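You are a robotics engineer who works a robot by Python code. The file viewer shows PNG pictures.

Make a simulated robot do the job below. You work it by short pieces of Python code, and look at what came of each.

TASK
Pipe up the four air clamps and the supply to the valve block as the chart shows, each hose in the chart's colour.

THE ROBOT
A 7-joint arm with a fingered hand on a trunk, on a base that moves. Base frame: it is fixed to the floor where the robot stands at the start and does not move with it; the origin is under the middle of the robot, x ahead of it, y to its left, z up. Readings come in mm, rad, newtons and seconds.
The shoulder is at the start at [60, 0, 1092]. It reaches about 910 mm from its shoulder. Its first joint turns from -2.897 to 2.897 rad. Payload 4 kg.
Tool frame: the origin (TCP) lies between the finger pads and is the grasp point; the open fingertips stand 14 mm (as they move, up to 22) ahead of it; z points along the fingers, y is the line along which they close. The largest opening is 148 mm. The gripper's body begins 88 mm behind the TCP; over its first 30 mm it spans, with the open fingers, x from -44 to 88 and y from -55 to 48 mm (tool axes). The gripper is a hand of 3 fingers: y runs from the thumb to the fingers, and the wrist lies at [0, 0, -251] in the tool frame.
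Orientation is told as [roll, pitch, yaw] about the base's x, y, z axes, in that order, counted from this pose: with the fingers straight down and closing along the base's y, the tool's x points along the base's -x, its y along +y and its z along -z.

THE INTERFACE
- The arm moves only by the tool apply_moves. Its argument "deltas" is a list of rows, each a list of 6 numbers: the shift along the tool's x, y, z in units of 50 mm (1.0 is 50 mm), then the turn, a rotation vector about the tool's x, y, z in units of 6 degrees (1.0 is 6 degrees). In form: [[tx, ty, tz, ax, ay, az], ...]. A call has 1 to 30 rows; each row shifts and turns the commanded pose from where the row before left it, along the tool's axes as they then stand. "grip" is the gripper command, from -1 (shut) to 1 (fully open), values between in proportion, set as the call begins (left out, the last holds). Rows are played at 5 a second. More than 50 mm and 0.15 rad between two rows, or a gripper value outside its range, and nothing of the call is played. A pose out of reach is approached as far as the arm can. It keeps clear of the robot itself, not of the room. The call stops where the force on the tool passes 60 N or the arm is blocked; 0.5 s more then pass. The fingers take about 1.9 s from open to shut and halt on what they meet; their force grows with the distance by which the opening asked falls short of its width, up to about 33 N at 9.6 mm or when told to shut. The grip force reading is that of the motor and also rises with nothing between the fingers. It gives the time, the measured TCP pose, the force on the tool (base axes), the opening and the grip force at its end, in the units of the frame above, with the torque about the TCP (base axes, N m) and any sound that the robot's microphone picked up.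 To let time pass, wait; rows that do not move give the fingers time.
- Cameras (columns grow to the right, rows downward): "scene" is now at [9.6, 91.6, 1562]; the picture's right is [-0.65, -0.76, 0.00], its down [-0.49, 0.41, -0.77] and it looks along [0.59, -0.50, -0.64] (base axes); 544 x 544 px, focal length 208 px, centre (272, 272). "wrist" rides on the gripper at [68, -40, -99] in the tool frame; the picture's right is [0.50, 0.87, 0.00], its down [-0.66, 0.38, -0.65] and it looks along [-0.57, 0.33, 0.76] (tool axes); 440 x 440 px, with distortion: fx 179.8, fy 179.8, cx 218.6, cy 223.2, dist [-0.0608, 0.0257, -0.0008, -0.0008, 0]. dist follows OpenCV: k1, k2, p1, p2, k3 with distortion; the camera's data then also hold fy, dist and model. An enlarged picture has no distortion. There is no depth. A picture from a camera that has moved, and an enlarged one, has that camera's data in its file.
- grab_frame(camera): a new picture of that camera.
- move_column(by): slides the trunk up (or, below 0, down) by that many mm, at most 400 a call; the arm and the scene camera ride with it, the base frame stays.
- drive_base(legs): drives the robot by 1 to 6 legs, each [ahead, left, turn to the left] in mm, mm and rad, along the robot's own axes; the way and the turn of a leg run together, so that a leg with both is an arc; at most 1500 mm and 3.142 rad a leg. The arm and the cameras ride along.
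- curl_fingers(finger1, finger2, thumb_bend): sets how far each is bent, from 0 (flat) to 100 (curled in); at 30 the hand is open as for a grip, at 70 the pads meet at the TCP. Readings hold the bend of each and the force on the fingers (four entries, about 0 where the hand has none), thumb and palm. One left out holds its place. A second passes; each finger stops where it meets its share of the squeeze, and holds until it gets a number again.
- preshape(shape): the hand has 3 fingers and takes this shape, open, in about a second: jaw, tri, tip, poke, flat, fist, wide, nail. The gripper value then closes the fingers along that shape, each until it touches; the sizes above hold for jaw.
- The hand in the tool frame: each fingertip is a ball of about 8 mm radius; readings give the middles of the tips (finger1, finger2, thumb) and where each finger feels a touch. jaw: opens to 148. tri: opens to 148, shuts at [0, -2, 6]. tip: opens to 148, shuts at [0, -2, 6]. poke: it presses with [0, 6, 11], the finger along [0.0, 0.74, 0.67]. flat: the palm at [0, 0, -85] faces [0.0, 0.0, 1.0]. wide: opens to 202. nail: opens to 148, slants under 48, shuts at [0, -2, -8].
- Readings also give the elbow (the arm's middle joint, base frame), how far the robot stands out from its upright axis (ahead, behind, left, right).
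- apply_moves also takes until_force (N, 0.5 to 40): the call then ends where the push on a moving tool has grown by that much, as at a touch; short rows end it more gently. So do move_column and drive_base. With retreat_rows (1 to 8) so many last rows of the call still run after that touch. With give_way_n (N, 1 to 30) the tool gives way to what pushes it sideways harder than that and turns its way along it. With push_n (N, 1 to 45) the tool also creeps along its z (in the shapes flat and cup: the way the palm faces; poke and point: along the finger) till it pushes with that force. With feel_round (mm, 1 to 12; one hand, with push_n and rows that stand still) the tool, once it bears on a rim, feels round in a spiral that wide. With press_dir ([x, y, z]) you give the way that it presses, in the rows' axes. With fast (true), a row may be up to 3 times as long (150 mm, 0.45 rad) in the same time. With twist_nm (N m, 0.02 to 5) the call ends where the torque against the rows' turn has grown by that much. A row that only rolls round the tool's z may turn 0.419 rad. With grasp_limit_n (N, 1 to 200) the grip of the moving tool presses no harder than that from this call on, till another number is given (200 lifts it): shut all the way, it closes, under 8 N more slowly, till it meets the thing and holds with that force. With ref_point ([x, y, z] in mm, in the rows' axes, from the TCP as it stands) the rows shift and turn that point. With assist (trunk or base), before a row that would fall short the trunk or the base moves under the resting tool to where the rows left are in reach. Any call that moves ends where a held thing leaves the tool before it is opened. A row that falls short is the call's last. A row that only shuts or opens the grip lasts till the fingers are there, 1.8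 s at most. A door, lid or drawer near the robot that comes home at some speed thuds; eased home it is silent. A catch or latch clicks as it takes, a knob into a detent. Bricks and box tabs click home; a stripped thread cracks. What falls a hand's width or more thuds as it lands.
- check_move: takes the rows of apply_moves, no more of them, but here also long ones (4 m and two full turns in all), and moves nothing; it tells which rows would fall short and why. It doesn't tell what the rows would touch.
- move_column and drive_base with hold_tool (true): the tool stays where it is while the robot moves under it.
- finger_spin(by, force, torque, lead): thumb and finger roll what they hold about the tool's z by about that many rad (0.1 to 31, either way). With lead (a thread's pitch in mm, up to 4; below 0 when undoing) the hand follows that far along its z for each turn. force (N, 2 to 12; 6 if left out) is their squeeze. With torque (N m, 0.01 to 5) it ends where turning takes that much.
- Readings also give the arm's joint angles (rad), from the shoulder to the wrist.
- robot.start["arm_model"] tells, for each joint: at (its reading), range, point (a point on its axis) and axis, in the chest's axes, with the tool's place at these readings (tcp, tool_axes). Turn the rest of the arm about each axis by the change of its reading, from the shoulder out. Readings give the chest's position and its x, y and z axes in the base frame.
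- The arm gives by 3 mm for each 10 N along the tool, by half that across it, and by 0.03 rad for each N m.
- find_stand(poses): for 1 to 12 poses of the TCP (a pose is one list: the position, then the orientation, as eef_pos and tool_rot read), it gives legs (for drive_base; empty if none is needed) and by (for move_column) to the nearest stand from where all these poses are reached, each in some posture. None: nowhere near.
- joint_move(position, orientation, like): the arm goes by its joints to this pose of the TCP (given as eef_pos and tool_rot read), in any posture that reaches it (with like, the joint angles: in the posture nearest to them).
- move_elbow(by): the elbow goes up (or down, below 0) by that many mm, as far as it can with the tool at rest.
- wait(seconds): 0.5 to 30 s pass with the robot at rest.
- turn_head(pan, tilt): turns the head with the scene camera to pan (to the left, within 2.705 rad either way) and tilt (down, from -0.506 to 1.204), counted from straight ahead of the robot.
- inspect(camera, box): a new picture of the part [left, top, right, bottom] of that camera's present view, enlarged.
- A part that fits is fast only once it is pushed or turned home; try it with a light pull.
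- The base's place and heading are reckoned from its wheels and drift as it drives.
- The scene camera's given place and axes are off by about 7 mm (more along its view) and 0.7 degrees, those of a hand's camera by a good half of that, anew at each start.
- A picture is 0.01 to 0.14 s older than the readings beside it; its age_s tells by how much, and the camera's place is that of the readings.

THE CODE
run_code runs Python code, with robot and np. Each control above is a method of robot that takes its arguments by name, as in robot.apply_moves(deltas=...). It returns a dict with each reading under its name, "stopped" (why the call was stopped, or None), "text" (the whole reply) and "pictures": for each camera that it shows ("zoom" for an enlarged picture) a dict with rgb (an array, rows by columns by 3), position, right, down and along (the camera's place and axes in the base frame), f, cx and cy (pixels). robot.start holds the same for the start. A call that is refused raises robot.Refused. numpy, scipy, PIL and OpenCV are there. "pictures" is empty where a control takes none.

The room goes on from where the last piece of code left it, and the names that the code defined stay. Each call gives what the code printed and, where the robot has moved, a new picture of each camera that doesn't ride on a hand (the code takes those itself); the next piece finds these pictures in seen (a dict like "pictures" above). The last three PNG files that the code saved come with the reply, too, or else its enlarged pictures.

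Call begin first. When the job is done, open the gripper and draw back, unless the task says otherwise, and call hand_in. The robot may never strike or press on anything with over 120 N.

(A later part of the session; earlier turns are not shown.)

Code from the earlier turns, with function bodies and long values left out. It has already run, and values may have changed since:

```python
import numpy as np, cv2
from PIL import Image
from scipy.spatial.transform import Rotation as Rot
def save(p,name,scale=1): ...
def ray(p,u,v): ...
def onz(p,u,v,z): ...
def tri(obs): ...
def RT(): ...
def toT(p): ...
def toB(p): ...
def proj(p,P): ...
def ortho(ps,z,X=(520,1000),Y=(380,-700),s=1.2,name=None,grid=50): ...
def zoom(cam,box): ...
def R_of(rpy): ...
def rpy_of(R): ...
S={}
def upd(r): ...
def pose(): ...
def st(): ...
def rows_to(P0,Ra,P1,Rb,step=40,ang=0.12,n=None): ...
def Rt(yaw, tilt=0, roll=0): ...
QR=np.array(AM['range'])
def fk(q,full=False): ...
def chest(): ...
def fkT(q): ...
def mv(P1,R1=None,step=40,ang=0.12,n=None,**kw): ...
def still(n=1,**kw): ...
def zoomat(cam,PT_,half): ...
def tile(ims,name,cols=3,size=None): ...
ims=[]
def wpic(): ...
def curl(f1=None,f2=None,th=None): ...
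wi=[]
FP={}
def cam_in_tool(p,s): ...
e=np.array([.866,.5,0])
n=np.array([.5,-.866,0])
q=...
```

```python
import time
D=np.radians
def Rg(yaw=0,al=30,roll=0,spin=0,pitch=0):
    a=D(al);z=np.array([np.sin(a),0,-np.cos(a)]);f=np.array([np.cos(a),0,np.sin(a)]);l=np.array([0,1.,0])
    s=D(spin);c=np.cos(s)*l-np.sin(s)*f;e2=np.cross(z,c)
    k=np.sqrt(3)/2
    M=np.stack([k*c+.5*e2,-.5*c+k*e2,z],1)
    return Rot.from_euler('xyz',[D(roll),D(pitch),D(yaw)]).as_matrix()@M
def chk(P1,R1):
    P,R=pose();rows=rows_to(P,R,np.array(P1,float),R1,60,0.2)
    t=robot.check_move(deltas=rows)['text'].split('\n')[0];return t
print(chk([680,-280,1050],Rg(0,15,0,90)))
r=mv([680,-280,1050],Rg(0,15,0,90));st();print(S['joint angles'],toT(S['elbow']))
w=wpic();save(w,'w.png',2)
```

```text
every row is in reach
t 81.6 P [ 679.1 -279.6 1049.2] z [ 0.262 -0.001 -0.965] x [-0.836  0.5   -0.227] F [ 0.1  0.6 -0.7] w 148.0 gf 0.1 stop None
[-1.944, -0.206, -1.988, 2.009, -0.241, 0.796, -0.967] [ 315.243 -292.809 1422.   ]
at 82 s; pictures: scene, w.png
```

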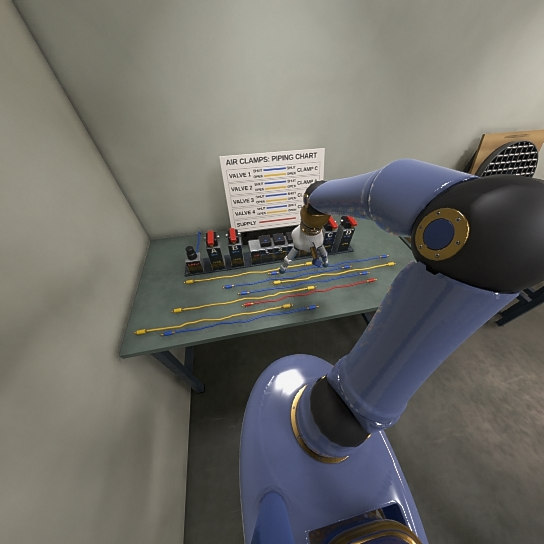

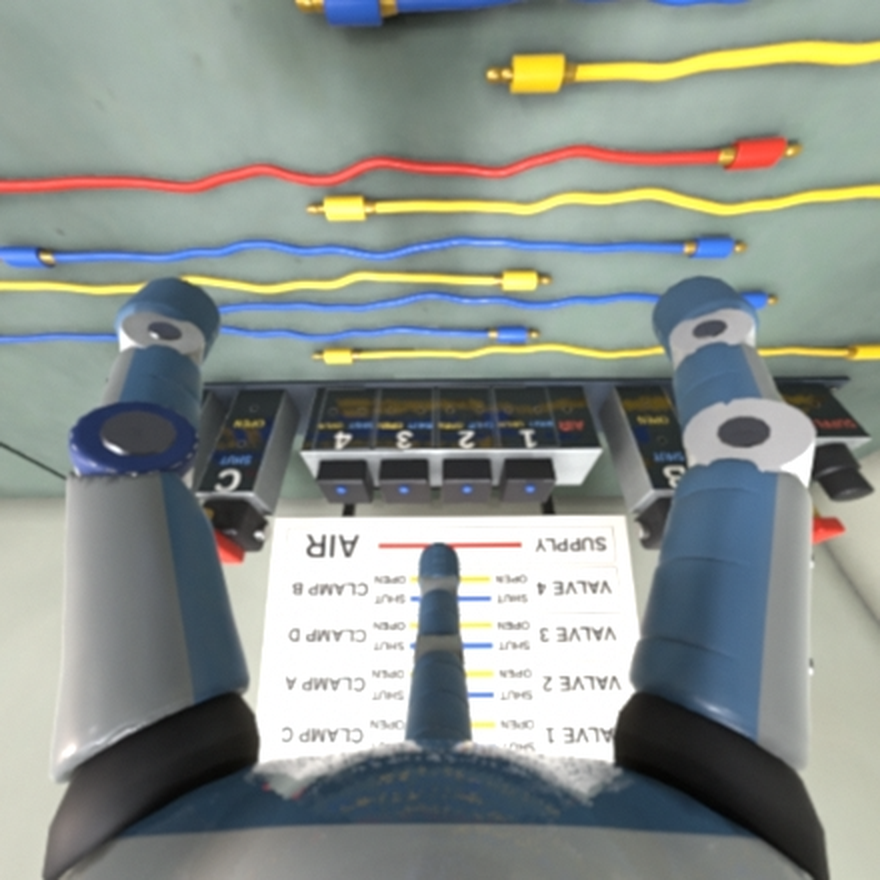

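```python
r=mv([755,-280,925],Rg(0,15,0,90));still(2);st()
w=wpic();save(w,'w.png',2)
z1=zoomat('wrist',[868,-285,885],70);save(z1,'z1.png',2)
z2=zoomat('wrist',[745,-210,858],60);save(z2,'z2.png',2)
print({k:v for k,v in z1.items() if k!='rgb'},z1['rgb'].shape)
```

```text
t 83.6 P [ 754.3 -280.8  923.4] z [ 0.257 -0.    -0.966] x [-0.838  0.499 -0.223] F [-0.4  0.1 -0.3] w 148.0 gf 0.1 stop None
{'position': array([ 488. , -519.1,  997.7]), 'right': array([ 0.397,  0.918, -0.001]), 'down': array([ 0.518, -0.224,  0.826]), 'along': array([ 0.758, -0.328, -0.564]), 'f': 552.8, 'cx': 231.0, 'cy': 156.7, 'age_s': 0.028} (440, 440, 3)
at 84 s; pictures: scene, w.png, z1.png, z2.png
```

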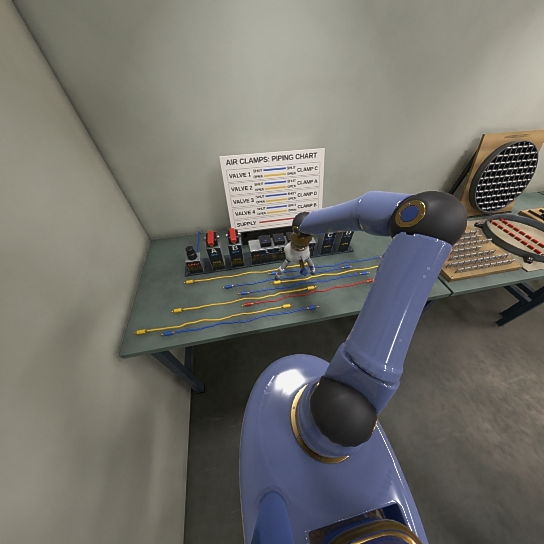

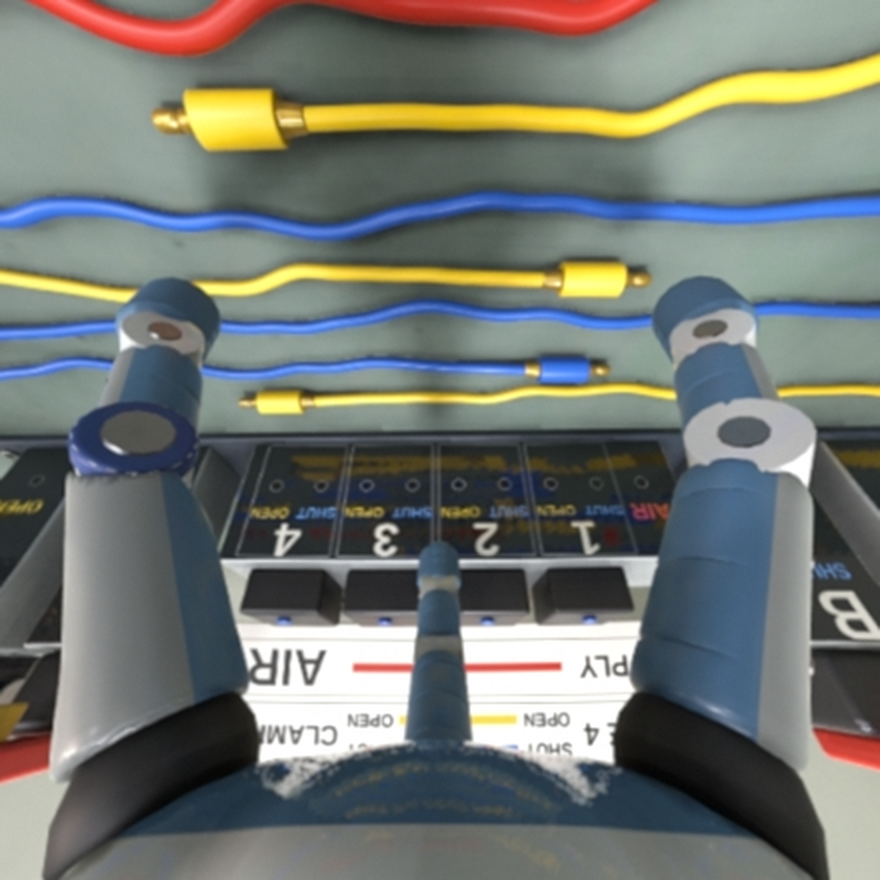

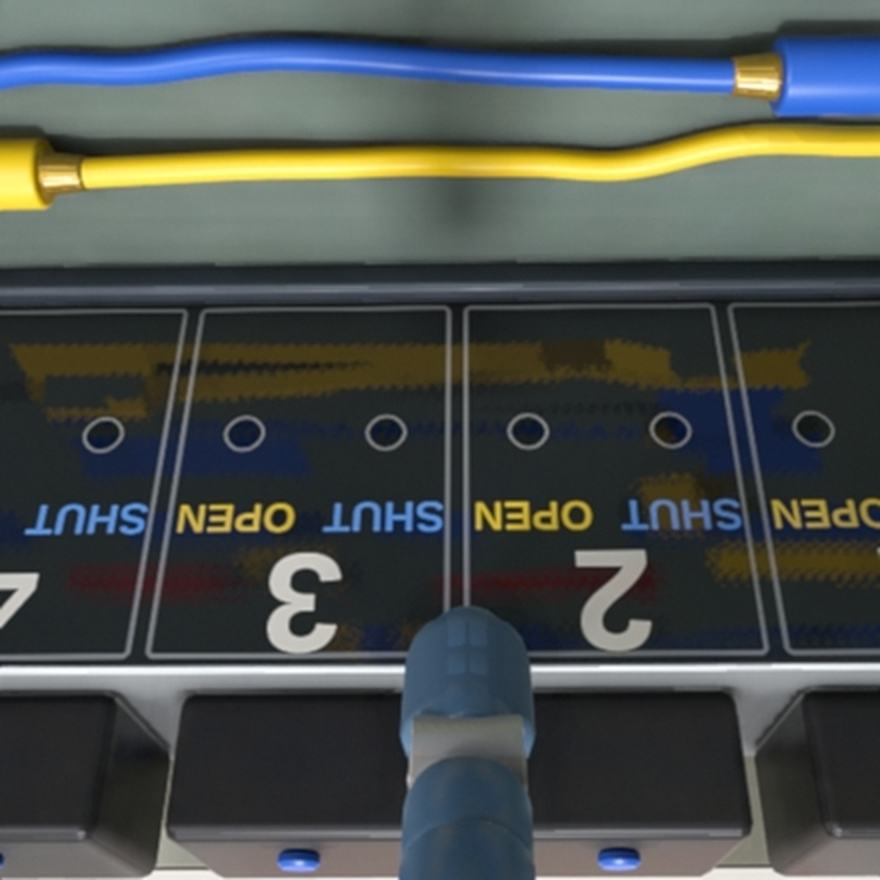

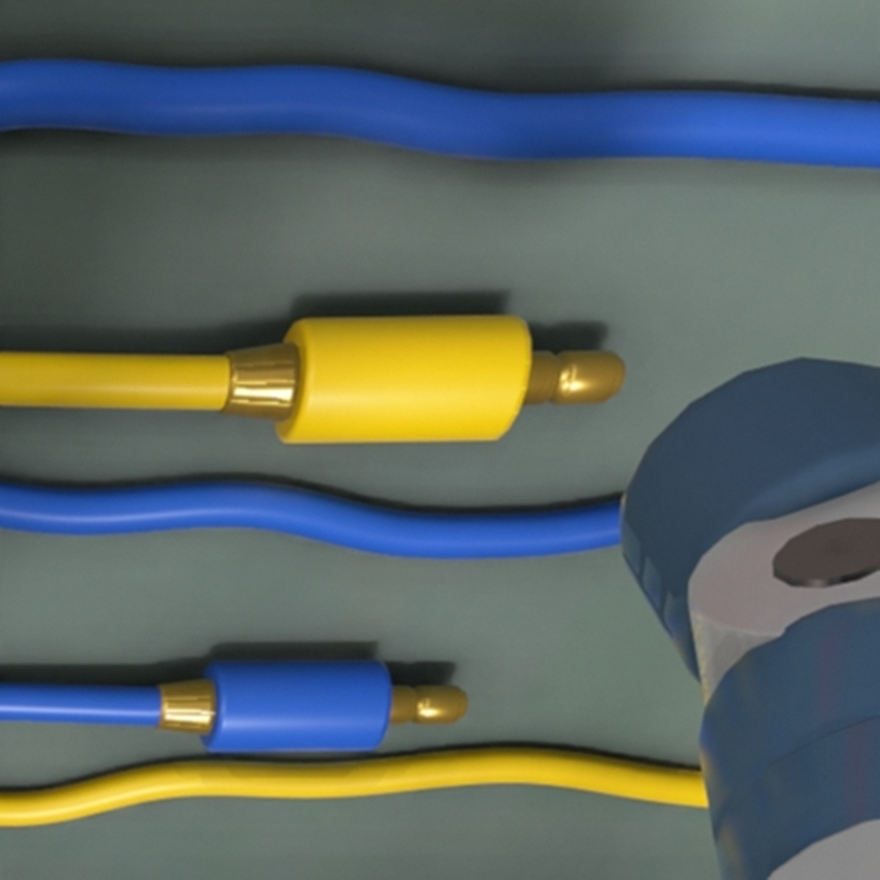

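```python
def face(p,X=868,Y=(170,-620),Z=(850,1010),s=2):
    ys=np.arange(Y[0],Y[1],-1/s);zs=np.arange(Z[1],Z[0],-1/s)
    ZZ,YY=np.meshgrid(zs,ys,indexing='ij')
    uv=proj(p,toB(np.stack([np.full_like(YY,X),YY,ZZ],-1))).astype(np.float32)
    return cv2.remap(np.asarray(p['rgb']).astype(np.uint8),uv[...,0],uv[...,1],cv2.INTER_CUBIC)
VIEWS=[]
def view(boxes=None):
    still(2)
    w=wpic();v=dict(S=dict(S),w=w,z=[])
    for c in boxes:
        u=proj(w,toB(c))
        if 20<u[0]<420 and 20<u[1]<420: v['z'].append(zoomat('wrist',c,50))
    VIEWS.append(v);return v
CL=[[868,120,885],[868,22,905],[868,-62,905],[868,-180,893],[868,-285,893],[868,-385,893],[868,-475,905],[868,-560,905]]
out=[]
for y in (-280,-400,-520):
    mv([755,y,930],Rg(0,15,0,90));v=view([c for c in CL if abs(c[1]-y)<130]);out.append(face(v['w']))
for y in (-160,-30,80):
    mv([755,y,930],Rg(0,15,0,90));v=view([c for c in CL if abs(c[1]-y)<130]);out.append(face(v['w']))
    print(S['joint angles'],toT(S['elbow']))
Image.fromarray(np.vstack([out[i] for i in (2,0,4,5)])).save('f.png')
for v in VIEWS: print(cam_in_tool(v['w'],v['S'])['position'],cam_in_tool(v['w'],v['S'])['along'],fkT(v['S']['joint angles'])[0]-toT(v['S']['eef_pos']))
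```

```text
[-2.524, -0.733, -2.117, 1.88, -1.007, 0.806, -0.127] [ 465.115 -338.342 1331.8  ]
[-2.808, -0.887, -2.033, 1.721, -1.155, 1.004, 0.155] [ 521.019 -283.078 1289.8  ]
[-2.861, -1.318, -1.604, 1.595, -1.569, 1.468, 0.29] [ 575.49  -278.703 1176.8  ]
[ 67.87  -40.407 -98.029] [-0.565  0.328  0.757] [ 0.062 -0.972 -0.371]
[ 68.411 -37.822 -98.755] [-0.565  0.328  0.757] [ 0.104  0.638 -0.31 ]
[ 67.983 -39.656 -99.125] [-0.566  0.327  0.757] [0.697 0.577 0.55 ]
[ 67.264 -38.533 -99.296] [-0.565  0.329  0.757] [ 0.214 -0.278  0.475]
[ 69.885 -40.046 -98.682] [-0.565  0.327  0.757] [-0.264 -0.484  0.293]
[ 67.495 -39.654 -99.073] [-0.566  0.329  0.755] [ 0.13   0.806 -0.278]
at 94 s; pictures: scene, f.png
```

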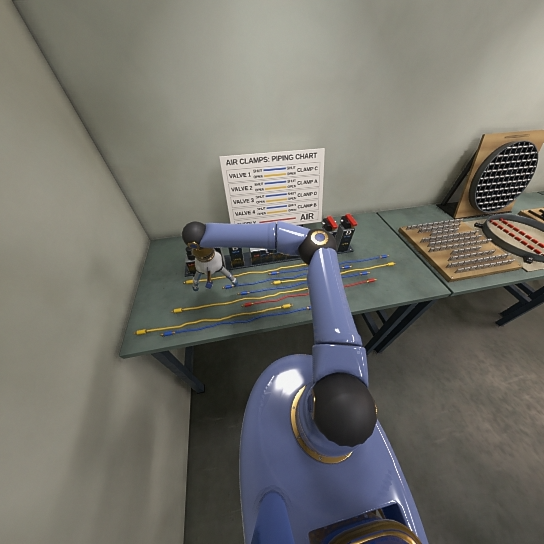

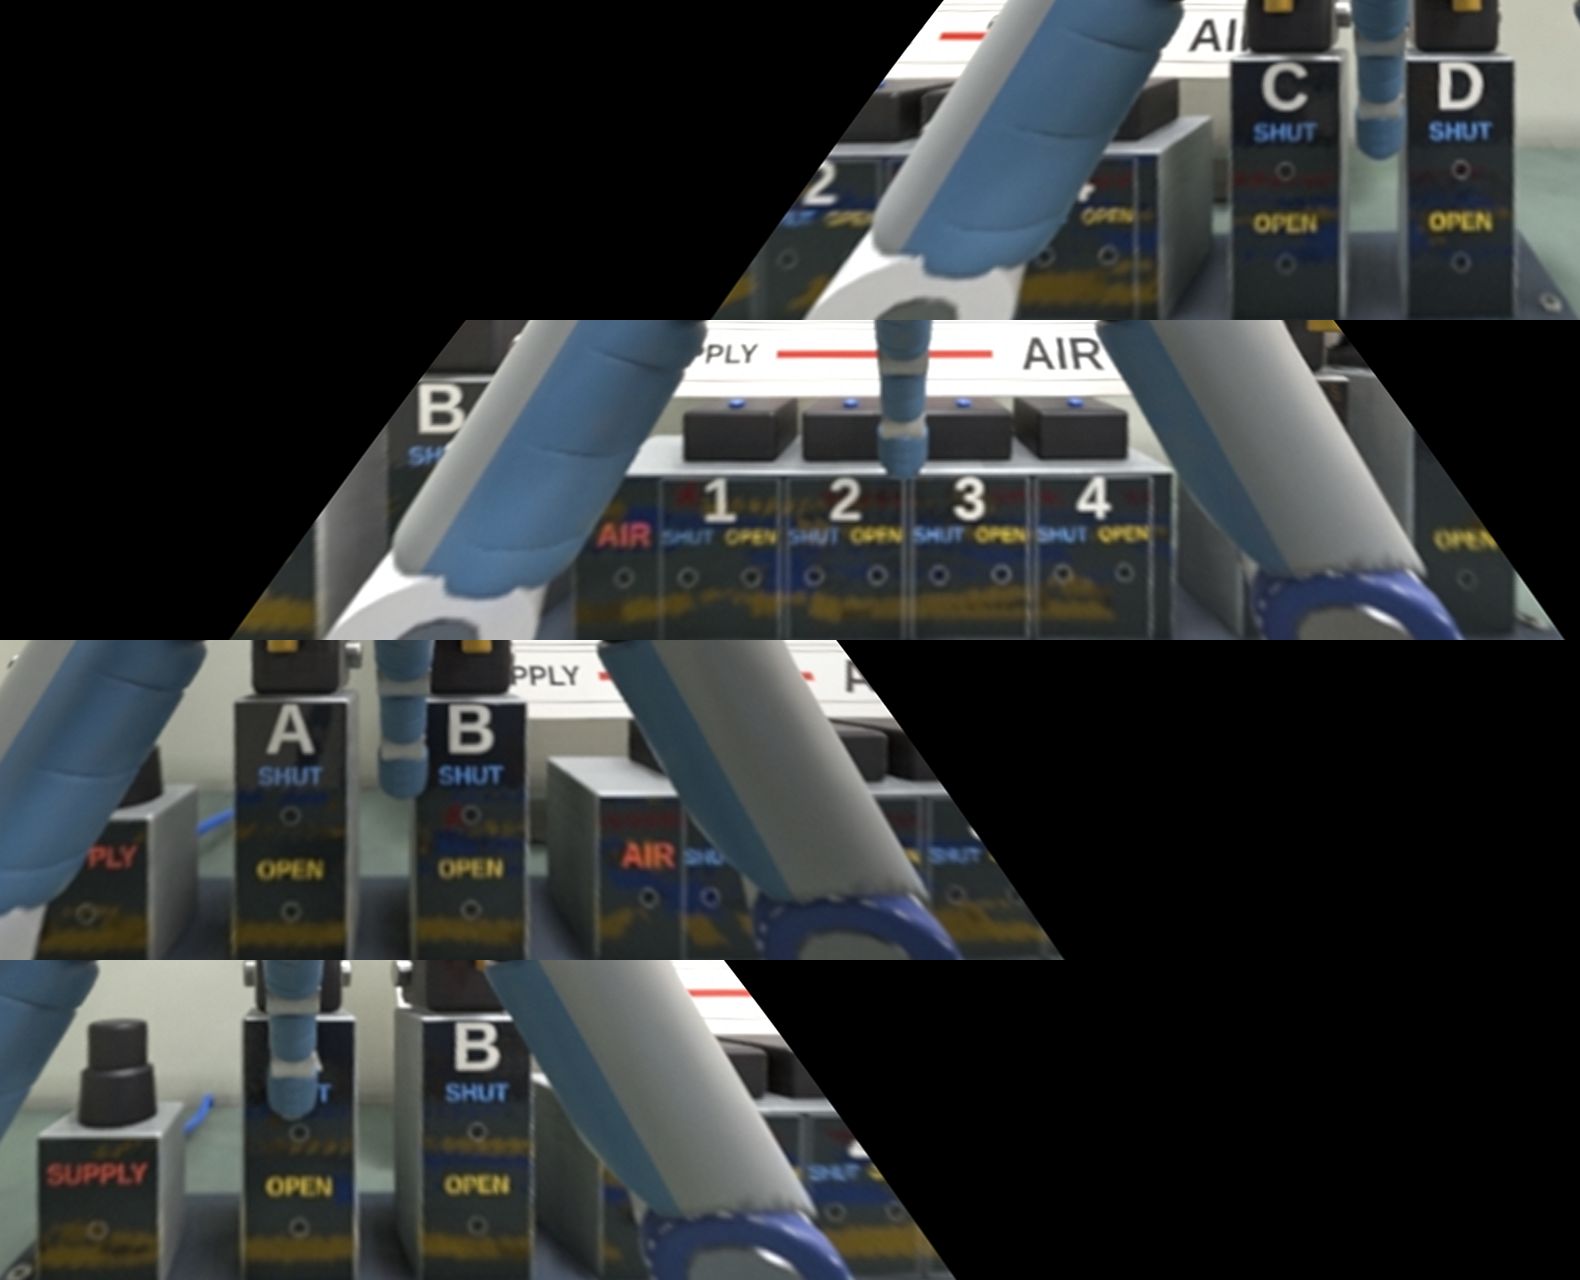

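```python
from scipy.optimize import least_squares
def ik(P,R,q0,w=0.02):
    c,C=chest();p=C.T@(np.array(P,float)-c);Rc=C.T@R
    def f(q):
        a,B=fk(q);return np.r_[(a-p)/100,Rot.from_matrix(B@Rc.T).as_rotvec()*3,w*(q-q0)]
    s=least_squares(f,np.clip(q0,QR[:,0]+.01,QR[:,1]-.01),bounds=(QR[:,0],QR[:,1]))
    return s.x,np.linalg.norm(s.fun[:6])
mv([700,60,1000]);mv([660,-230,1120],Rg(0,15,0,30));st();print(S['joint angles'])
q=np.array(S['joint angles']);q2=q.copy();q2[0]+=np.pi;q2[1]*=-1;q2[2]+=np.pi
print(q2,fkT(q2)[0])
P,R=pose()
qn,e_=ik(P,R,np.array([0.3,0.3,0,1.7,0,1.0,-0.5]));print(qn,e_,chest()[0]+chest()[1]@fk(qn,True)[2][3])
for d,Pp in [(90,[620,290,865]),(90,[745,-210,865]),(-90,[745,-745,865]),(-90,[600,-230,865]),(0,[840,120,885]),(0,[840,-560,885]),(0,[840,-250,885])]:
    qq,e_=ik(Pp,Rg(d),qn);print(d,Pp,qq,round(e_,3),(chest()[0]+chest()[1]@fk(qq,True)[2][3]).round())
```

```text
t 96.8 P [ 660.2 -229.9 1117.8] z [ 0.263  0.004 -0.965] x [0.    1.    0.004] F [ 0.6 -0.5 -0.6] w 148.0 gf 0.0 stop None
[-1.963, -1.038, -1.096, 1.941, -1.112, 1.6, 0.948]
[ 1.179  1.038  2.046  1.941 -1.112  1.6    0.948] [ 660.136 -230.569 1117.425]
[ 0.175 -0.04   0.15   1.94   0.016  0.975 -0.02 ] 0.00016793391784330843 [ 276.543 -226.085 1430.027]
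90 [620, 290, 865] [-0.479  0.935  0.51   1.476 -0.056  0.425 -0.266] 0.0 [ 500.  -75. 1266.]
90 [745, -210, 865] [ 0.664  0.898  0.63   1.64   0.046  0.821 -1.279] 0.0 [ 490. -382. 1279.]
-90 [745, -745, 865] [ 0.479  1.209 -0.514  0.874  0.069  0.794  1.466] 0.001 [ 536. -391. 1182.]
-90 [600, -230, 865] [-1.18   0.872 -1.036  2.187  0.383  0.628  2.058] 0.001 [ 382.   11. 1294.]
0 [840, 120, 885] [-0.856  0.978 -0.393  1.25  -0.016  0.538  1.243] 0.001 [ 457.  -10. 1252.]
0 [840, -560, 885] [ 0.784  0.93   0.251  1.305  0.233  0.511 -0.32 ] 0.0 [ 468. -424. 1265.]
0 [840, -250, 885] [ 0.05   0.66  -0.013  1.822  0.227  0.139  0.261] 0.0 [ 488. -237. 1336.]
at 97 s; pictures: scene
```

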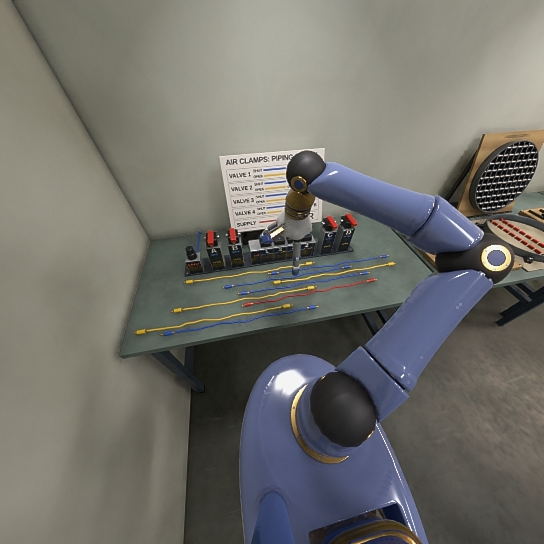

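```python
mv([620,-300,1250],Rg(0,15,0,30))
upd(robot.move_column(by=-100));st()
P,R=pose()
qn,e_=ik(P,R,np.array([0.7,0.3,0.6,1.7,0,1.0,-0.5]));print(qn,e_,chest()[0]+chest()[1]@fk(qn,True)[2][3])
try:
    r=upd(robot.joint_move(position=[float(x) for x in S['eef_pos']],orientation=[float(x) for x in S['tool_rot']],like=[float(x) for x in qn]));print(r['text'])
except robot.Refused as ex: print(ex)
for d,Pp in [(90,[620,290,865]),(90,[745,-210,865]),(-90,[745,-745,865]),(-90,[600,-230,865]),(0,[840,120,885]),(0,[840,-560,885]),(0,[840,-250,885])]:
    qq,e_=ik(Pp,Rg(d),qn);print(d,Pp,qq,round(e_,3),(chest()[0]+chest()[1]@fk(qq,True)[2][3]).round())
```

```text
t 99.7 P [ 617.3 -300.8 1149.1] z [ 0.26   0.001 -0.966] x [-0.001  1.     0.001] F [-0.3  0.1 -0.4] w 148.0 gf 0.1 stop None
[ 0.781 -0.161  0.444  1.642  0.155  1.396 -0.331] 8.687218813056151e-05 [ 248.388 -200.977 1330.821]
time: 103.6
eef_pos: [446.0, -521.6, 1148.6]
tool_rot: [0.257, 0.002, -1.982]
force: [-0.3, -0.5, 0.0]
moment: [0.0, -0.03, -0.04]
gripper_width: 148.0
grasp_force: 0.1
shape: jaw
bend: [30.0, 30.0, 30.0]
finger forces: [0.0, 0.0, 0.0, 0.1, 0.1, 0.0]
fingertips: [[70.0, 41.6, 5.5], [-70.5, 41.7, 5.7], [0.3, -81.7, 6.2]]
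joint angles: [0.73, -0.154, 0.405, 1.635, 0.141, 1.401, -0.316]
elbow: [145.2, -291.1, 1329.5]
trunk travel left (down, up): [-428.0, 162.0]
robot x, y, heading: [84.8, -288.8, -0.402]
stands out: [479.0, 316.0, 324.0, 297.0]
chest position: [86.1, -285.8, 993.3]
chest axes: [[0.9216, -0.3881, -0.0001], [0.3881, 0.9216, -0.0001], [0.0001, 0.0, 1.0]]
head pan, tilt: [-0.201, 0.852]
90 [620, 290, 865] [-0.447  0.773  0.566  1.442 -0.054  0.614 -0.203] 0.0 [ 475.  -96. 1213.]
90 [745, -210, 865] [ 0.705  0.722  0.695  1.604  0.097  1.012 -1.221] 0.0 [ 455. -365. 1227.]
-90 [745, -745, 865] [ 0.547  1.057 -0.361  0.808 -0.111  0.971  1.476] 0.001 [ 513. -396. 1129.]
-90 [600, -230, 865] [ 1.738 -1.344  1.426  2.15   0.903  1.218  1.417] 0.0 [ 339.   90. 1074.]
0 [840, 120, 885] [-0.69   0.805 -0.102  1.189 -0.344  0.752  1.375] 0.001 [ 460.  -57. 1201.]
0 [840, -560, 885] [ 0.782  0.788  0.253  1.241  0.187  0.706 -0.223] 0.0 [ 448. -404. 1206.]
0 [840, -250, 885] [0.083 0.477 0.028 1.769 0.034 0.373 0.445] 0.001 [ 440. -239. 1276.]
at 104 s; pictures: scene
```

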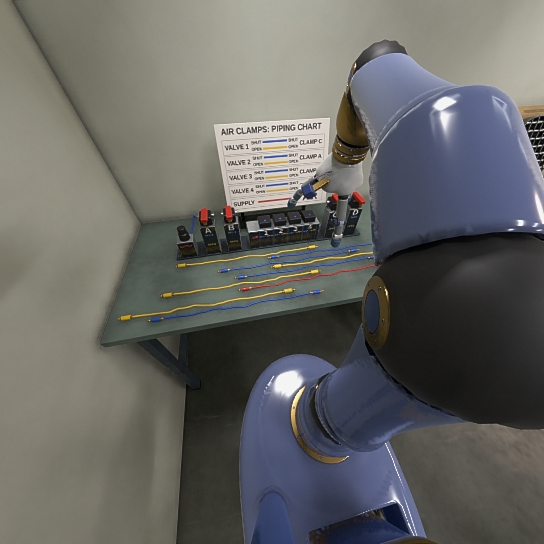

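```python
CL=[[858,120,880],[858,22,900],[858,-66,900],[858,-180,886],[858,-270,886],[858,-360,886],[858,-472,900],[858,-560,900]]
VIEWS.clear()
mv([700,-450,1020],Rg(0,15,0,90))
for y in (-520,-400,-280,-160,-30,80):
    mv([745,y,930],Rg(0,15,0,90));v=view([c for c in CL if abs(c[1]-y)<130])
print(S['joint angles'],toT(S['elbow']))
mv([745,80,960]);curl(66,58,66)
for y in (110,10,-80,-190,-280,-370,-480,-570):
    mv([795,y,915 if -400<y<-100 or y>100 else 935],Rg(0,30,0,0));v=view([c for c in CL if -60<c[1]-y<110])
    print(y,S['joint angles'],toT(S['elbow']),toT(S['force']))
save(VIEWS[-4]['w'],'w.png',2)
```

```text
[-0.372, 0.597, 0.368, 1.365, -0.431, 1.04, -0.187] [ 448.255 -132.721 1253.1  ]
110 [-0.744, 0.637, -0.11, 1.401, -0.391, 0.723, 1.449] [ 419.547  -70.181 1241.3  ] [0.367 0.159 0.5  ]
10 [-0.59, 0.456, -0.106, 1.634, -0.356, 0.625, 1.29] [ 409.085 -127.393 1281.1  ] [0.012 0.223 0.6  ]
-80 [-0.384, 0.353, -0.077, 1.791, -0.274, 0.515, 1.054] [ 391.623 -174.018 1295.6  ] [ 0.092  0.04  -0.4  ]
-190 [-0.082, 0.321, -0.003, 1.911, -0.117, 0.389, 0.714] [ 393.643 -217.3   1299.5  ] [0.853 0.044 0.1  ]
-280 [0.243, 0.326, 0.122, 1.906, 0.061, 0.391, 0.353] [ 392.238 -255.964 1300.3  ] [-0.012 -0.223 -0.3  ]
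-370 [0.555, 0.379, 0.26, 1.824, 0.147, 0.454, 0.087] [ 393.58  -300.195 1293.8  ] [-0.618  0.168 -0.2  ]
-480 [0.768, 0.487, 0.288, 1.597, 0.204, 0.628, -0.154] [ 397.318 -348.182 1273.1  ] [ 0.187 -0.682  0.   ]
-570 [0.873, 0.644, 0.278, 1.34, 0.218, 0.771, -0.271] [ 411.591 -394.317 1242.8  ] [-0.144 -0.171 -0.9  ]
at 132 s; pictures: scene, w.png
```

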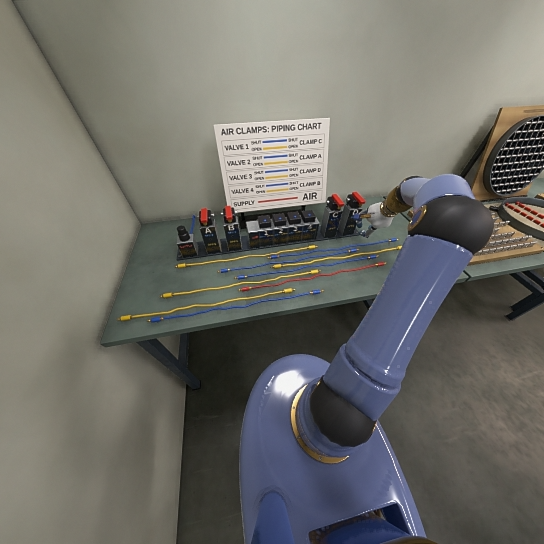

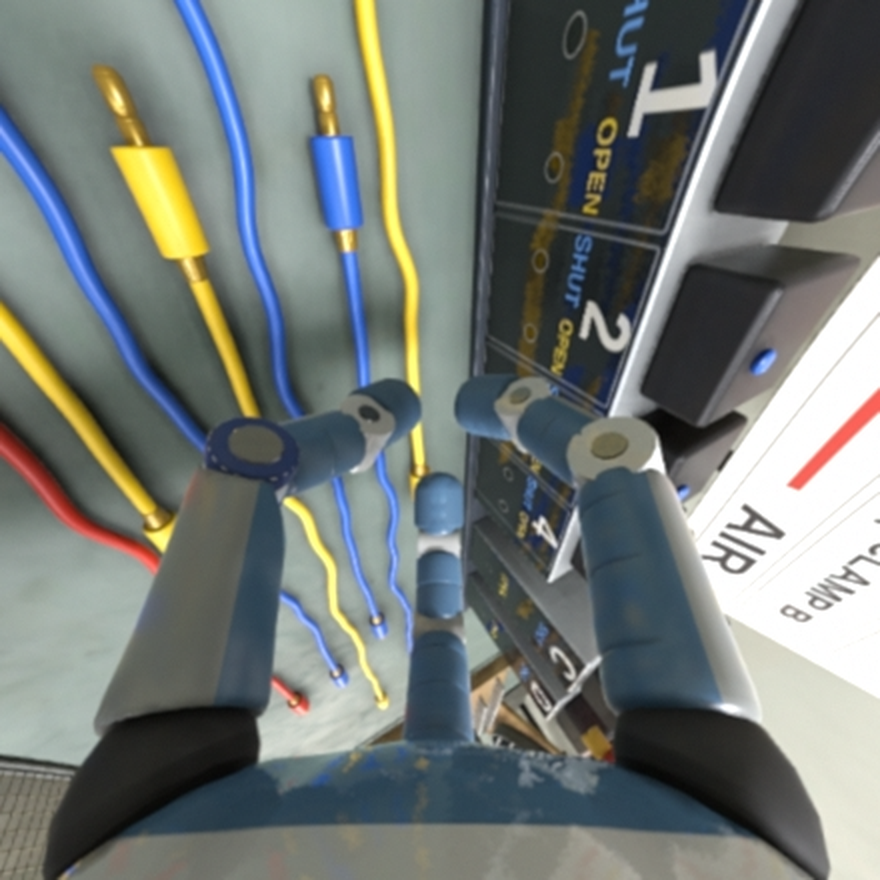

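```python
PORT={'SUP':[858,118,880],'AO':[858,22,882],'AS':[858,22,927],'BO':[858,-65,882],'BS':[858,-65,927],'CO':[860,-474,882],'CS':[860,-474,927],'DO':[860,-558,882],'DS':[860,-558,927]}
for i,nm in enumerate(['AIR','1S','1O','2S','2O','3S','3O','4S','4O']): PORT[nm]=[859,-149-30*i,887]
PORT={k:np.array(v,float) for k,v in PORT.items()}
def ringfind(p,c,h=14,s=6,R=3.9,dbg=False):
    g=np.arange(-h*s,h*s+1)/s
    ZZ,YY=np.meshgrid(c[2]-g,c[1]-g,indexing='ij')
    G=np.stack([np.full_like(YY,c[0]),YY,ZZ],-1)
    uv=proj(p,toB(G)).astype(np.float32)
    u0=proj(p,toB(c))
    if not(12<u0[0]<428 and 12<u0[1]<428):return None
    im=cv2.remap(np.asarray(p['rgb']).astype(np.uint8),uv[...,0],uv[...,1],cv2.INTER_CUBIC,borderMode=cv2.BORDER_REPLICATE)
    gr=im.astype(np.float32).min(2)
    k=np.arange(-6*s,6*s+1)/s;rr=np.hypot(*np.meshgrid(k,k))
    T=np.exp(-(rr-R)**2/(2*.45**2)).astype(np.float32)
    m=cv2.matchTemplate(gr,T,cv2.TM_CCOEFF_NORMED)
    i,j=np.unravel_index(m.argmax(),m.shape)
    if i in(0,m.shape[0]-1) or j in(0,m.shape[1]-1):return None
    di=.5*(m[i-1,j]-m[i+1,j])/(m[i-1,j]-2*m[i,j]+m[i+1,j]);dj=.5*(m[i,j-1]-m[i,j+1])/(m[i,j-1]-2*m[i,j]+m[i,j+1])
    X=np.array([c[0],c[1]-((j+dj)/s+6-h),c[2]-((i+di)/s+6-h)])
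    return X,float(m[i,j]),im
OBS=[]
for vi,v in enumerate(VIEWS):
    for nm,c in PORT.items():
        best=None
        for z in v['z']:
            f=ringfind(z,c)
            if f and (best is None or f[1]>best[1]):best=(f[0],f[1],z)
        if best and best[1]>0.55:
            OBS.append((vi,nm,best[0],best[1]));print(vi,nm,(best[0]-c).round(1),round(best[1],2))
```

```text
0 CO [0.  0.8 1.9] 0.94
0 CS [0.  0.8 1.5] 0.92
0 DO [0.  0.7 2.6] 0.93
0 DS [0.  0.7 2. ] 0.92
1 CO [0.  2.2 3.3] 0.91
1 CS [0.  2.3 2.6] 0.91
1 3S [0.  0.7 1.5] 0.95
1 3O [0.  0.7 1.9] 0.94
1 4S [0.  0.8 2.3] 0.92
1 4O [0.  1.  2.7] 0.94
2 AIR [ 0.   3.9 -0.5] 0.95
2 1S [ 0.   3.3 -0.1] 0.95
2 1O [0.  2.9 0.2] 0.94
2 2S [0.  2.7 0.5] 0.93
2 2O [0.  2.7 0.7] 0.95
2 3S [0.  2.8 1. ] 0.94
2 3O [0.  3.  1.3] 0.93
2 4S [0.  3.3 1.5] 0.94
2 4O [0.  3.9 1.8] 0.93
3 BO [0.  2.  1.2] 0.95
3 BS [0.  2.2 1.1] 0.92
3 AIR [0.  1.1 1.5] 0.94
3 1S [0.  1.2 1.9] 0.93
3 1O [0.  1.5 2.2] 0.92
3 2S [0.  2.  2.6] 0.93
3 2O [0.  2.6 2.9] 0.92
3 3S [0.  3.3 3.2] 0.92
3 3O [0.  4.2 3.5] 0.89
4 AO [ 0.  -0.2  0.5] 0.96
4 AS [ 0.  -0.1  0.7] 0.93
4 BO [0.  1.7 1.3] 0.95
4 BS [0.  1.7 1.2] 0.93
5 SUP [ 0.  -0.6  1.3] 0.95
5 AO [0.  0.  0.6] 0.95
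5 AS [0.  0.1 0.6] 0.93
6 SUP [ 0.  -2.8 -0.7] 0.89
7 AO [ 0.  -2.  -2.5] 0.92
7 AS [ 0.  -1.8 -2. ] 0.91
8 BO [ 0.   1.  -1.3] 0.91
8 BS [ 0.   1.3 -0.9] 0.9
9 AIR [ 0.   0.5 -2.9] 0.86
9 1S [ 0.   0.5 -2.1] 0.88
10 1S [ 0.   0.1 -1.6] 0.87
10 1O [ 0. -0. -1.] 0.83
10 2S [ 0.   0.  -0.3] 0.84
10 2O [0.  0.3 0.3] 0.87
11 2O [ 0.   0.3 -1.4] 0.82
11 3S [ 0.   0.1 -0.8] 0.84
11 3O [ 0.   0.  -0.2] 0.9
11 4S [0.  0.2 0.4] 0.91
12 CO [ 0.   1.  -0.8] 0.92
12 CS [ 0.   1.4 -1. ] 0.86
13 CO [ 0.  -0.2  2.4] 0.86
13 CS [0.  0.1 1.8] 0.82
13 DO [0.  0.7 4.2] 0.89
13 DS [0.  0.9 3.1] 0.84
at 132 s; pictures: none, as the robot has not moved
```

```python
cs=[cam_in_tool(v['w'],v['S']) for v in VIEWS]
print(np.mean([c['position'] for c in cs],0),np.std([c['position'] for c in cs],0),np.std([c['along'] for c in cs],0))
CP0=np.mean([c['position'] for c in cs],0)
M=np.stack([np.mean([c[k] for c in cs],0) for k in('right','down','along')],1);U,_,Vt=np.linalg.svd(M);CR0=U@Vt
def toolpose(p,s):  # averaged tool pose (T frame) from picture data and readings
    Rc=RT().T@np.stack([p['right'],p['down'],p['along']],1)@CR0.T
    Re=RT().T@R_of(s['tool_rot'])
    R=Rot.from_matrix([Rc,Re]).mean().as_matrix()
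    return (toT(p['position'])-R@CP0+toT(s['eef_pos']))/2,R
names=list(PORT);ob=[]
for vi,nm,X,sc in OBS:
    w=VIEWS[vi]['w'];d=toB(X)-w['position'];d=np.array([d@w['right'],d@w['down'],d@w['along']]);ob.append((vi,names.index(nm),d/np.linalg.norm(d)))
TP=[toolpose(v['w'],v['S']) for v in VIEWS]
def res(x,rep=False):
    cp=CP0+x[:3];cr=CR0@Rot.from_rotvec(x[3:6]/1000).as_matrix();Pn=x[6:60].reshape(18,3);dv=x[60:].reshape(-1,6);o=[]
    for vi,k,d in ob:
        P,R=TP[vi];P=P+dv[vi,:3];R=Rot.from_rotvec(dv[vi,3:]/1000).as_matrix()@R
        v=cr.T@(R.T@(Pn[k]-P)-cp);o.append((v/np.linalg.norm(v)-d)/0.0006)
    o=np.ravel(o)
    if rep:print('rms',o.std(),'dv',dv.std(0))
    return np.r_[o,x[:3]/4,x[3:6]/8,np.ravel(dv[:,:3])/.4,np.ravel(dv[:,3:])/1.0]
x0=np.r_[np.zeros(6),np.ravel([PORT[n_] for n_ in names]),np.zeros(6*len(VIEWS))]
sol=least_squares(res,x0);res(sol.x,True)
cov=np.linalg.inv(sol.jac.T@sol.jac);sd=np.sqrt(np.diag(cov))
print(sol.x[:6],sd[:6])
for i,n_ in enumerate(names):print(n_,sol.x[6+3*i:9+3*i].round(1),sd[6+3*i:9+3*i].round(1))
```

```text
[ 68.181 -39.131 -99.141] [1.001 0.844 0.771] [0.001 0.001 0.001]
rms 0.13713187439574806 dv [0.245 0.374 0.377 0.266 0.212 0.195]
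[ 0.936  1.157  0.405  2.953 -7.362  4.996] [0.816 0.426 3.902 1.924 2.012 0.882]
SUP [855.7 116.8 881.8] [1.7 0.6 3.7]
AO [856.7  21.9 881.8] [1.6 0.6 3.6]
AS [856.8  21.9 926.8] [1.6 0.6 3.6]
BO [858.  -63.1 881.5] [1.6 0.6 3.7]
BS [858.  -63.1 926.5] [1.6 0.6 3.7]
CO [ 862.  -473.4  881.3] [1.6 0.6 3.7]
CS [ 862.1 -473.4  926.4] [1.6 0.6 3.6]
DO [ 862.6 -558.6  881.4] [1.6 0.7 3.7]
DS [ 862.7 -558.6  926.5] [1.7 0.7 3.7]
AIR [ 858.6 -148.2  886.5] [1.6 0.6 3.7]
1S [ 859.1 -178.2  886.4] [1.6 0.6 3.6]
1O [ 859.2 -208.2  886.5] [1.6 0.6 3.7]
2S [ 859.5 -238.2  886.5] [1.6 0.6 3.6]
2O [ 859.7 -268.2  886.6] [1.6 0.6 3.6]
3S [ 859.8 -298.2  886.6] [1.6 0.6 3.6]
3O [ 860.  -328.2  886.6] [1.6 0.6 3.6]
4S [ 860.1 -358.2  886.7] [1.6 0.6 3.6]
4O [ 860.4 -388.1  886.7] [1.7 0.6 3.7]
at 132 s; pictures: none, as the robot has not moved
```

```python
CP=CP0+sol.x[:3];CR=CR0@Rot.from_rotvec(sol.x[3:6]/1000).as_matrix()
PB={n_:toB(sol.x[6+3*i:9+3*i]) for i,n_ in enumerate(names)}
TH=-0.41+0.0104
PORT={k:toT(v) for k,v in PB.items()}
print({k:v.round(1).tolist() for k,v in PORT.items()})
def fix(p,s=None,tp=None):
    # corrected wrist picture (base frame data)
    P,R=tp or toolpose(p,s or S);q=dict(p)
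    q['position']=toB(P+R@CP);M=RT()@R@CR
    q['right'],q['down'],q['along']=M[:,0],M[:,1],M[:,2];q['tp']=(P,R);return q
def wz(c,half=55):
    w=fix(wpic());u,v=proj(w,toB(c));u=min(max(u,half),440-half);v=min(max(v,half),440-half)
    return fix(zoom('wrist',[u-half,v-half,u+half,v+half]))
mv([760,-570,990]);mv([665,-120,980],Rg(45,30));curl(55,55,55)
RV=[]
for P_,R_ in [([660,-90,900],Rg(90,30)),([690,-80,900],Rg(90,0,0)),([650,-90,905],Rg(90,10,25)),([660,-100,905],Rg(90,20,0,50))]:
    mv(P_,R_);still(2);RV.append(wz([663,-88,858],60))
tile(RV,'t.png',2,600);print(S['joint angles'])
```

```text
{'SUP': [856.9, 107.9, 881.8], 'AO': [856.9, 13.0, 881.8], 'AS': [857.0, 13.0, 926.8], 'BO': [857.3, -72.0, 881.5], 'BS': [857.3, -72.0, 926.5], 'CO': [857.1, -482.3, 881.3], 'CS': [857.1, -482.3, 926.4], 'DO': [856.7, -567.6, 881.4], 'DS': [856.8, -567.6, 926.5], 'AIR': [857.0, -157.1, 886.5], '1S': [857.2, -187.1, 886.4], '1O': [857.0, -217.1, 886.5], '2S': [857.0, -247.1, 886.5], '2O': [856.8, -277.1, 886.6], '3S': [856.6, -307.1, 886.6], '3O': [856.5, -337.1, 886.6], '4S': [856.3, -367.1, 886.7], '4O': [856.3, -397.1, 886.7]}
[0.632, 0.419, 0.902, 1.918, 0.023, 0.874, -1.716]
at 146 s; pictures: scene, t.png
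```

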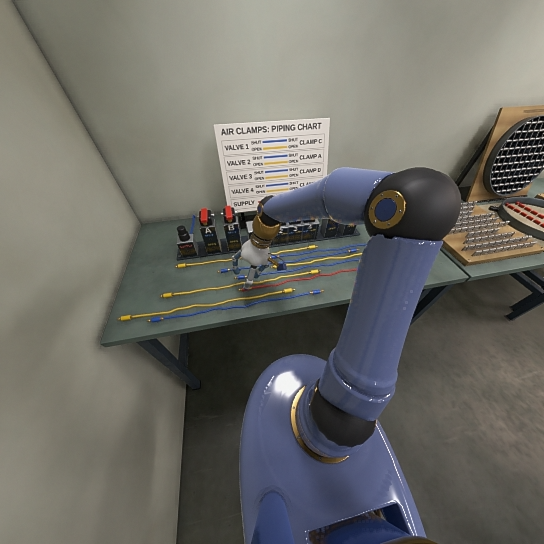

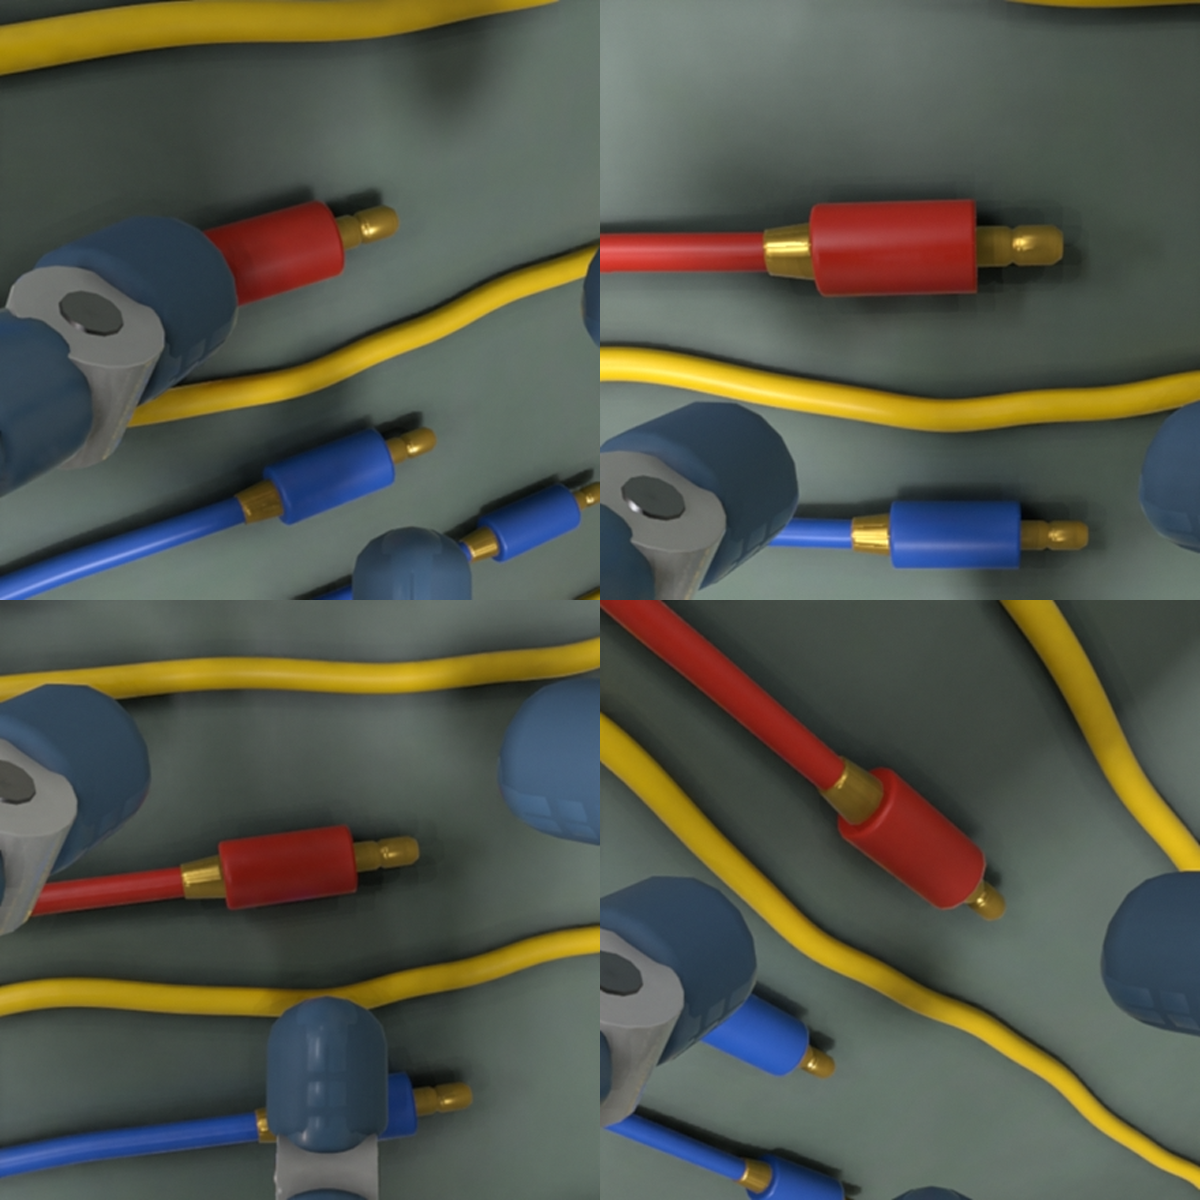

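```python
DIM=np.array([26.,7.5,14.,3.2])  # sleeve length, radius, nipple length, radius
def masks(p,col):
    im=cv2.GaussianBlur(np.asarray(p['rgb']).astype(np.float32),(0,0),0.8);R_,G_,B_=im[...,0],im[...,1],im[...,2]
    V=im.max(2)+8
    warm=(R_-B_)/V
    blue=(B_-G_)/V
    if col=='b': m=(warm>0.3)|((blue>0.36)&(B_>R_)&(B_>45))
    else: m=(warm>0.3)
    m&=im.max(2)>35
    fing=((B_-R_)/V>0.22)&(blue<0.33)&(blue>0.08)&(im.max(2)>35)
    fing=cv2.morphologyEx(fing.astype(np.uint8),cv2.MORPH_OPEN,np.ones((7,7),np.uint8))
    m=cv2.morphologyEx(m.astype(np.uint8),cv2.MORPH_CLOSE,np.ones((3,3),np.uint8))
    return m,fing
def edges(p,col):
    m,fing=masks(p,col)
    m2=cv2.resize(cv2.GaussianBlur(m.astype(np.float32),(0,0),1.0),None,fx=3,fy=3,interpolation=cv2.INTER_LINEAR)>.5
    cs,_=cv2.findContours(m2.astype(np.uint8),cv2.RETR_LIST,cv2.CHAIN_APPROX_NONE)
    cs=[c[:,0][::5] for c in cs if len(c)>200]
    if not cs:return np.zeros((0,2)),np.zeros((0,3)),toT(p['position'])
    uv=(np.vstack(cs)+.5)/3-.5
    fd=cv2.dilate(fing,np.ones((11,11),np.uint8));W=m.shape[0]
    ii=np.clip(uv.round().astype(int),0,W-1)
    ok=(fd[ii[:,1],ii[:,0]]==0)&(uv.min(1)>2)&(uv.max(1)<W-3);uv=uv[ok]
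    d=np.array(p['along'])+np.outer((uv[:,0]-p['cx'])/p['f'],p['right'])+np.outer((uv[:,1]-p['cy'])/p['f'],p['down'])
    d=toT(d/np.linalg.norm(d,axis=1)[:,None])
    return uv,d,toT(p['position'])
def dirv(yaw,pit): return np.array([np.cos(yaw)*np.cos(pit),np.sin(yaw)*np.cos(pit),np.sin(pit)])
def raysdf(o,d,F,a,dim=None):
    L,Rr,Ln,rn=DIM if dim is None else dim
    t0=d@(F-a*8-o);ts=t0[:,None]+np.arange(-30,30.1,.4)[None]
    X=o-F+ts[...,None]*d[:,None];s=X@a;rho=np.sqrt(np.maximum((X*X).sum(-1)-s*s,1e-9))
    def box(s0,s1,r,k):
        qs=np.abs(s-(s0+s1)/2)-(s1-s0)/2+k;qr=rho-r+k
        return np.hypot(np.maximum(qs,0),np.maximum(qr,0))+np.minimum(np.maximum(qs,qr),0)-k
    sd=np.minimum(np.minimum(box(-L,0,Rr,.8),box(-5,Ln,rn,2.2)),box(-L-7,-L+2,4.0+(s+L+4)*.09,.1))
    i=sd.argmin(1);return sd[np.arange(len(d)),i],s[np.arange(len(d)),i]
def drawplug(p,F,a,uv=None):
    L,Rr,Ln,rn=DIM;im=np.ascontiguousarray(cv2.resize(np.asarray(p['rgb']).astype(np.uint8),None,fx=2,fy=2,interpolation=cv2.INTER_CUBIC))
    u=np.cross(a,[0,0,1.]);u/=np.linalg.norm(u);v=np.cross(a,u);th=np.linspace(0,2*np.pi,40)
    for prof in([(-L,Rr),(0,Rr)],[(0,rn),(Ln-2.2,rn),(Ln-.65,rn-.65),(Ln,rn-2.2)]):
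        pts=np.vstack([F+s*a+r_*(np.outer(np.cos(th),u)+np.outer(np.sin(th),v)) for s,r_ in prof])
        h=cv2.convexHull(((proj(p,toB(pts))*2+.5)*16).astype(np.int32));cv2.polylines(im,[h],True,(255,255,255),1,cv2.LINE_AA,4)
    if uv is not None:
        for x in uv:cv2.circle(im,(int(x[0]*2+1),int(x[1]*2+1)),1,(0,255,0),-1)
    return im
def fitplug(ps,col,F,a,prior=None,gates=(6,3,1.5,.8,.6),fitdim=False,name='fit.png'):
    E=[edges(p,col) for p in ps];x=np.r_[F,np.arctan2(a[1],a[0]),np.arcsin(a[2])]
    if fitdim:x=np.r_[x,DIM]
    for g in gates:
        sel=[]
        for uv,d,o in E:
            sd,s=raysdf(o,d,x[:3],dirv(*x[3:5]),x[5:] if fitdim else None);sel.append((np.abs(sd)<g)&(s>-DIM[0]-5))
        def f(x):
            a_=dirv(*x[3:5]);r_=np.concatenate([raysdf(o,d[k],x[:3],a_,x[5:] if fitdim else None)[0] for (uv,d,o),k in zip(E,sel)])
            c=g/4;r_=np.sign(r_)*c*np.sqrt(np.log1p((r_/c)**2))/0.5
            return np.r_[r_,prior(x[:3],a_)] if prior else r_
        so=least_squares(f,x,x_scale=np.r_[1,1,1,.03,.03,[1]*(len(x)-5)],diff_step=None,max_nfev=25);x=so.x
    F,a=x[:3],dirv(*x[3:5])
    n=[int(k.sum()) for k in sel];rms=float(np.sqrt(np.mean((so.fun[:sum(n)]*.5)**2)))
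    if fitdim:print('dim',x[5:])
    ims=[drawplug(p,F,a,uv[k]) for p,(uv,d,o),k in zip(ps,E,sel)]
    if name:tile(ims,name,min(2,len(ims)),640)
    return F,a,dict(n=n,rms=round(rms,3),ims=ims)
def tri_T(obs):
    x,e_=tri(obs);return toT(x),e_
k=440/600
t,_=tri_T([(RV[1],462*k,245*k),(RV[2],418*k,250*k),(RV[3],397*k,310*k)]);print(t,_)
t0=time.time();F,a,inf=fitplug(RV,'r',t-[0,14,0],np.array([0,1.,0]),fitdim=True,gates=(3,1.5,1,.8));print(F,a,inf['n'],inf['rms'],time.time()-t0)
```

```text
[656.511 -61.531 846.93 ] [0.2410256178016682, 0.9528755799449694, 0.7891466347146305]
dim [27.049  7.198 14.183  3.022]
[656.122 -75.905 848.493] [-0.022  1.     0.009] [138, 276, 60, 153] 0.188 13.673270463943481
at 146 s; pictures: fit.png
```

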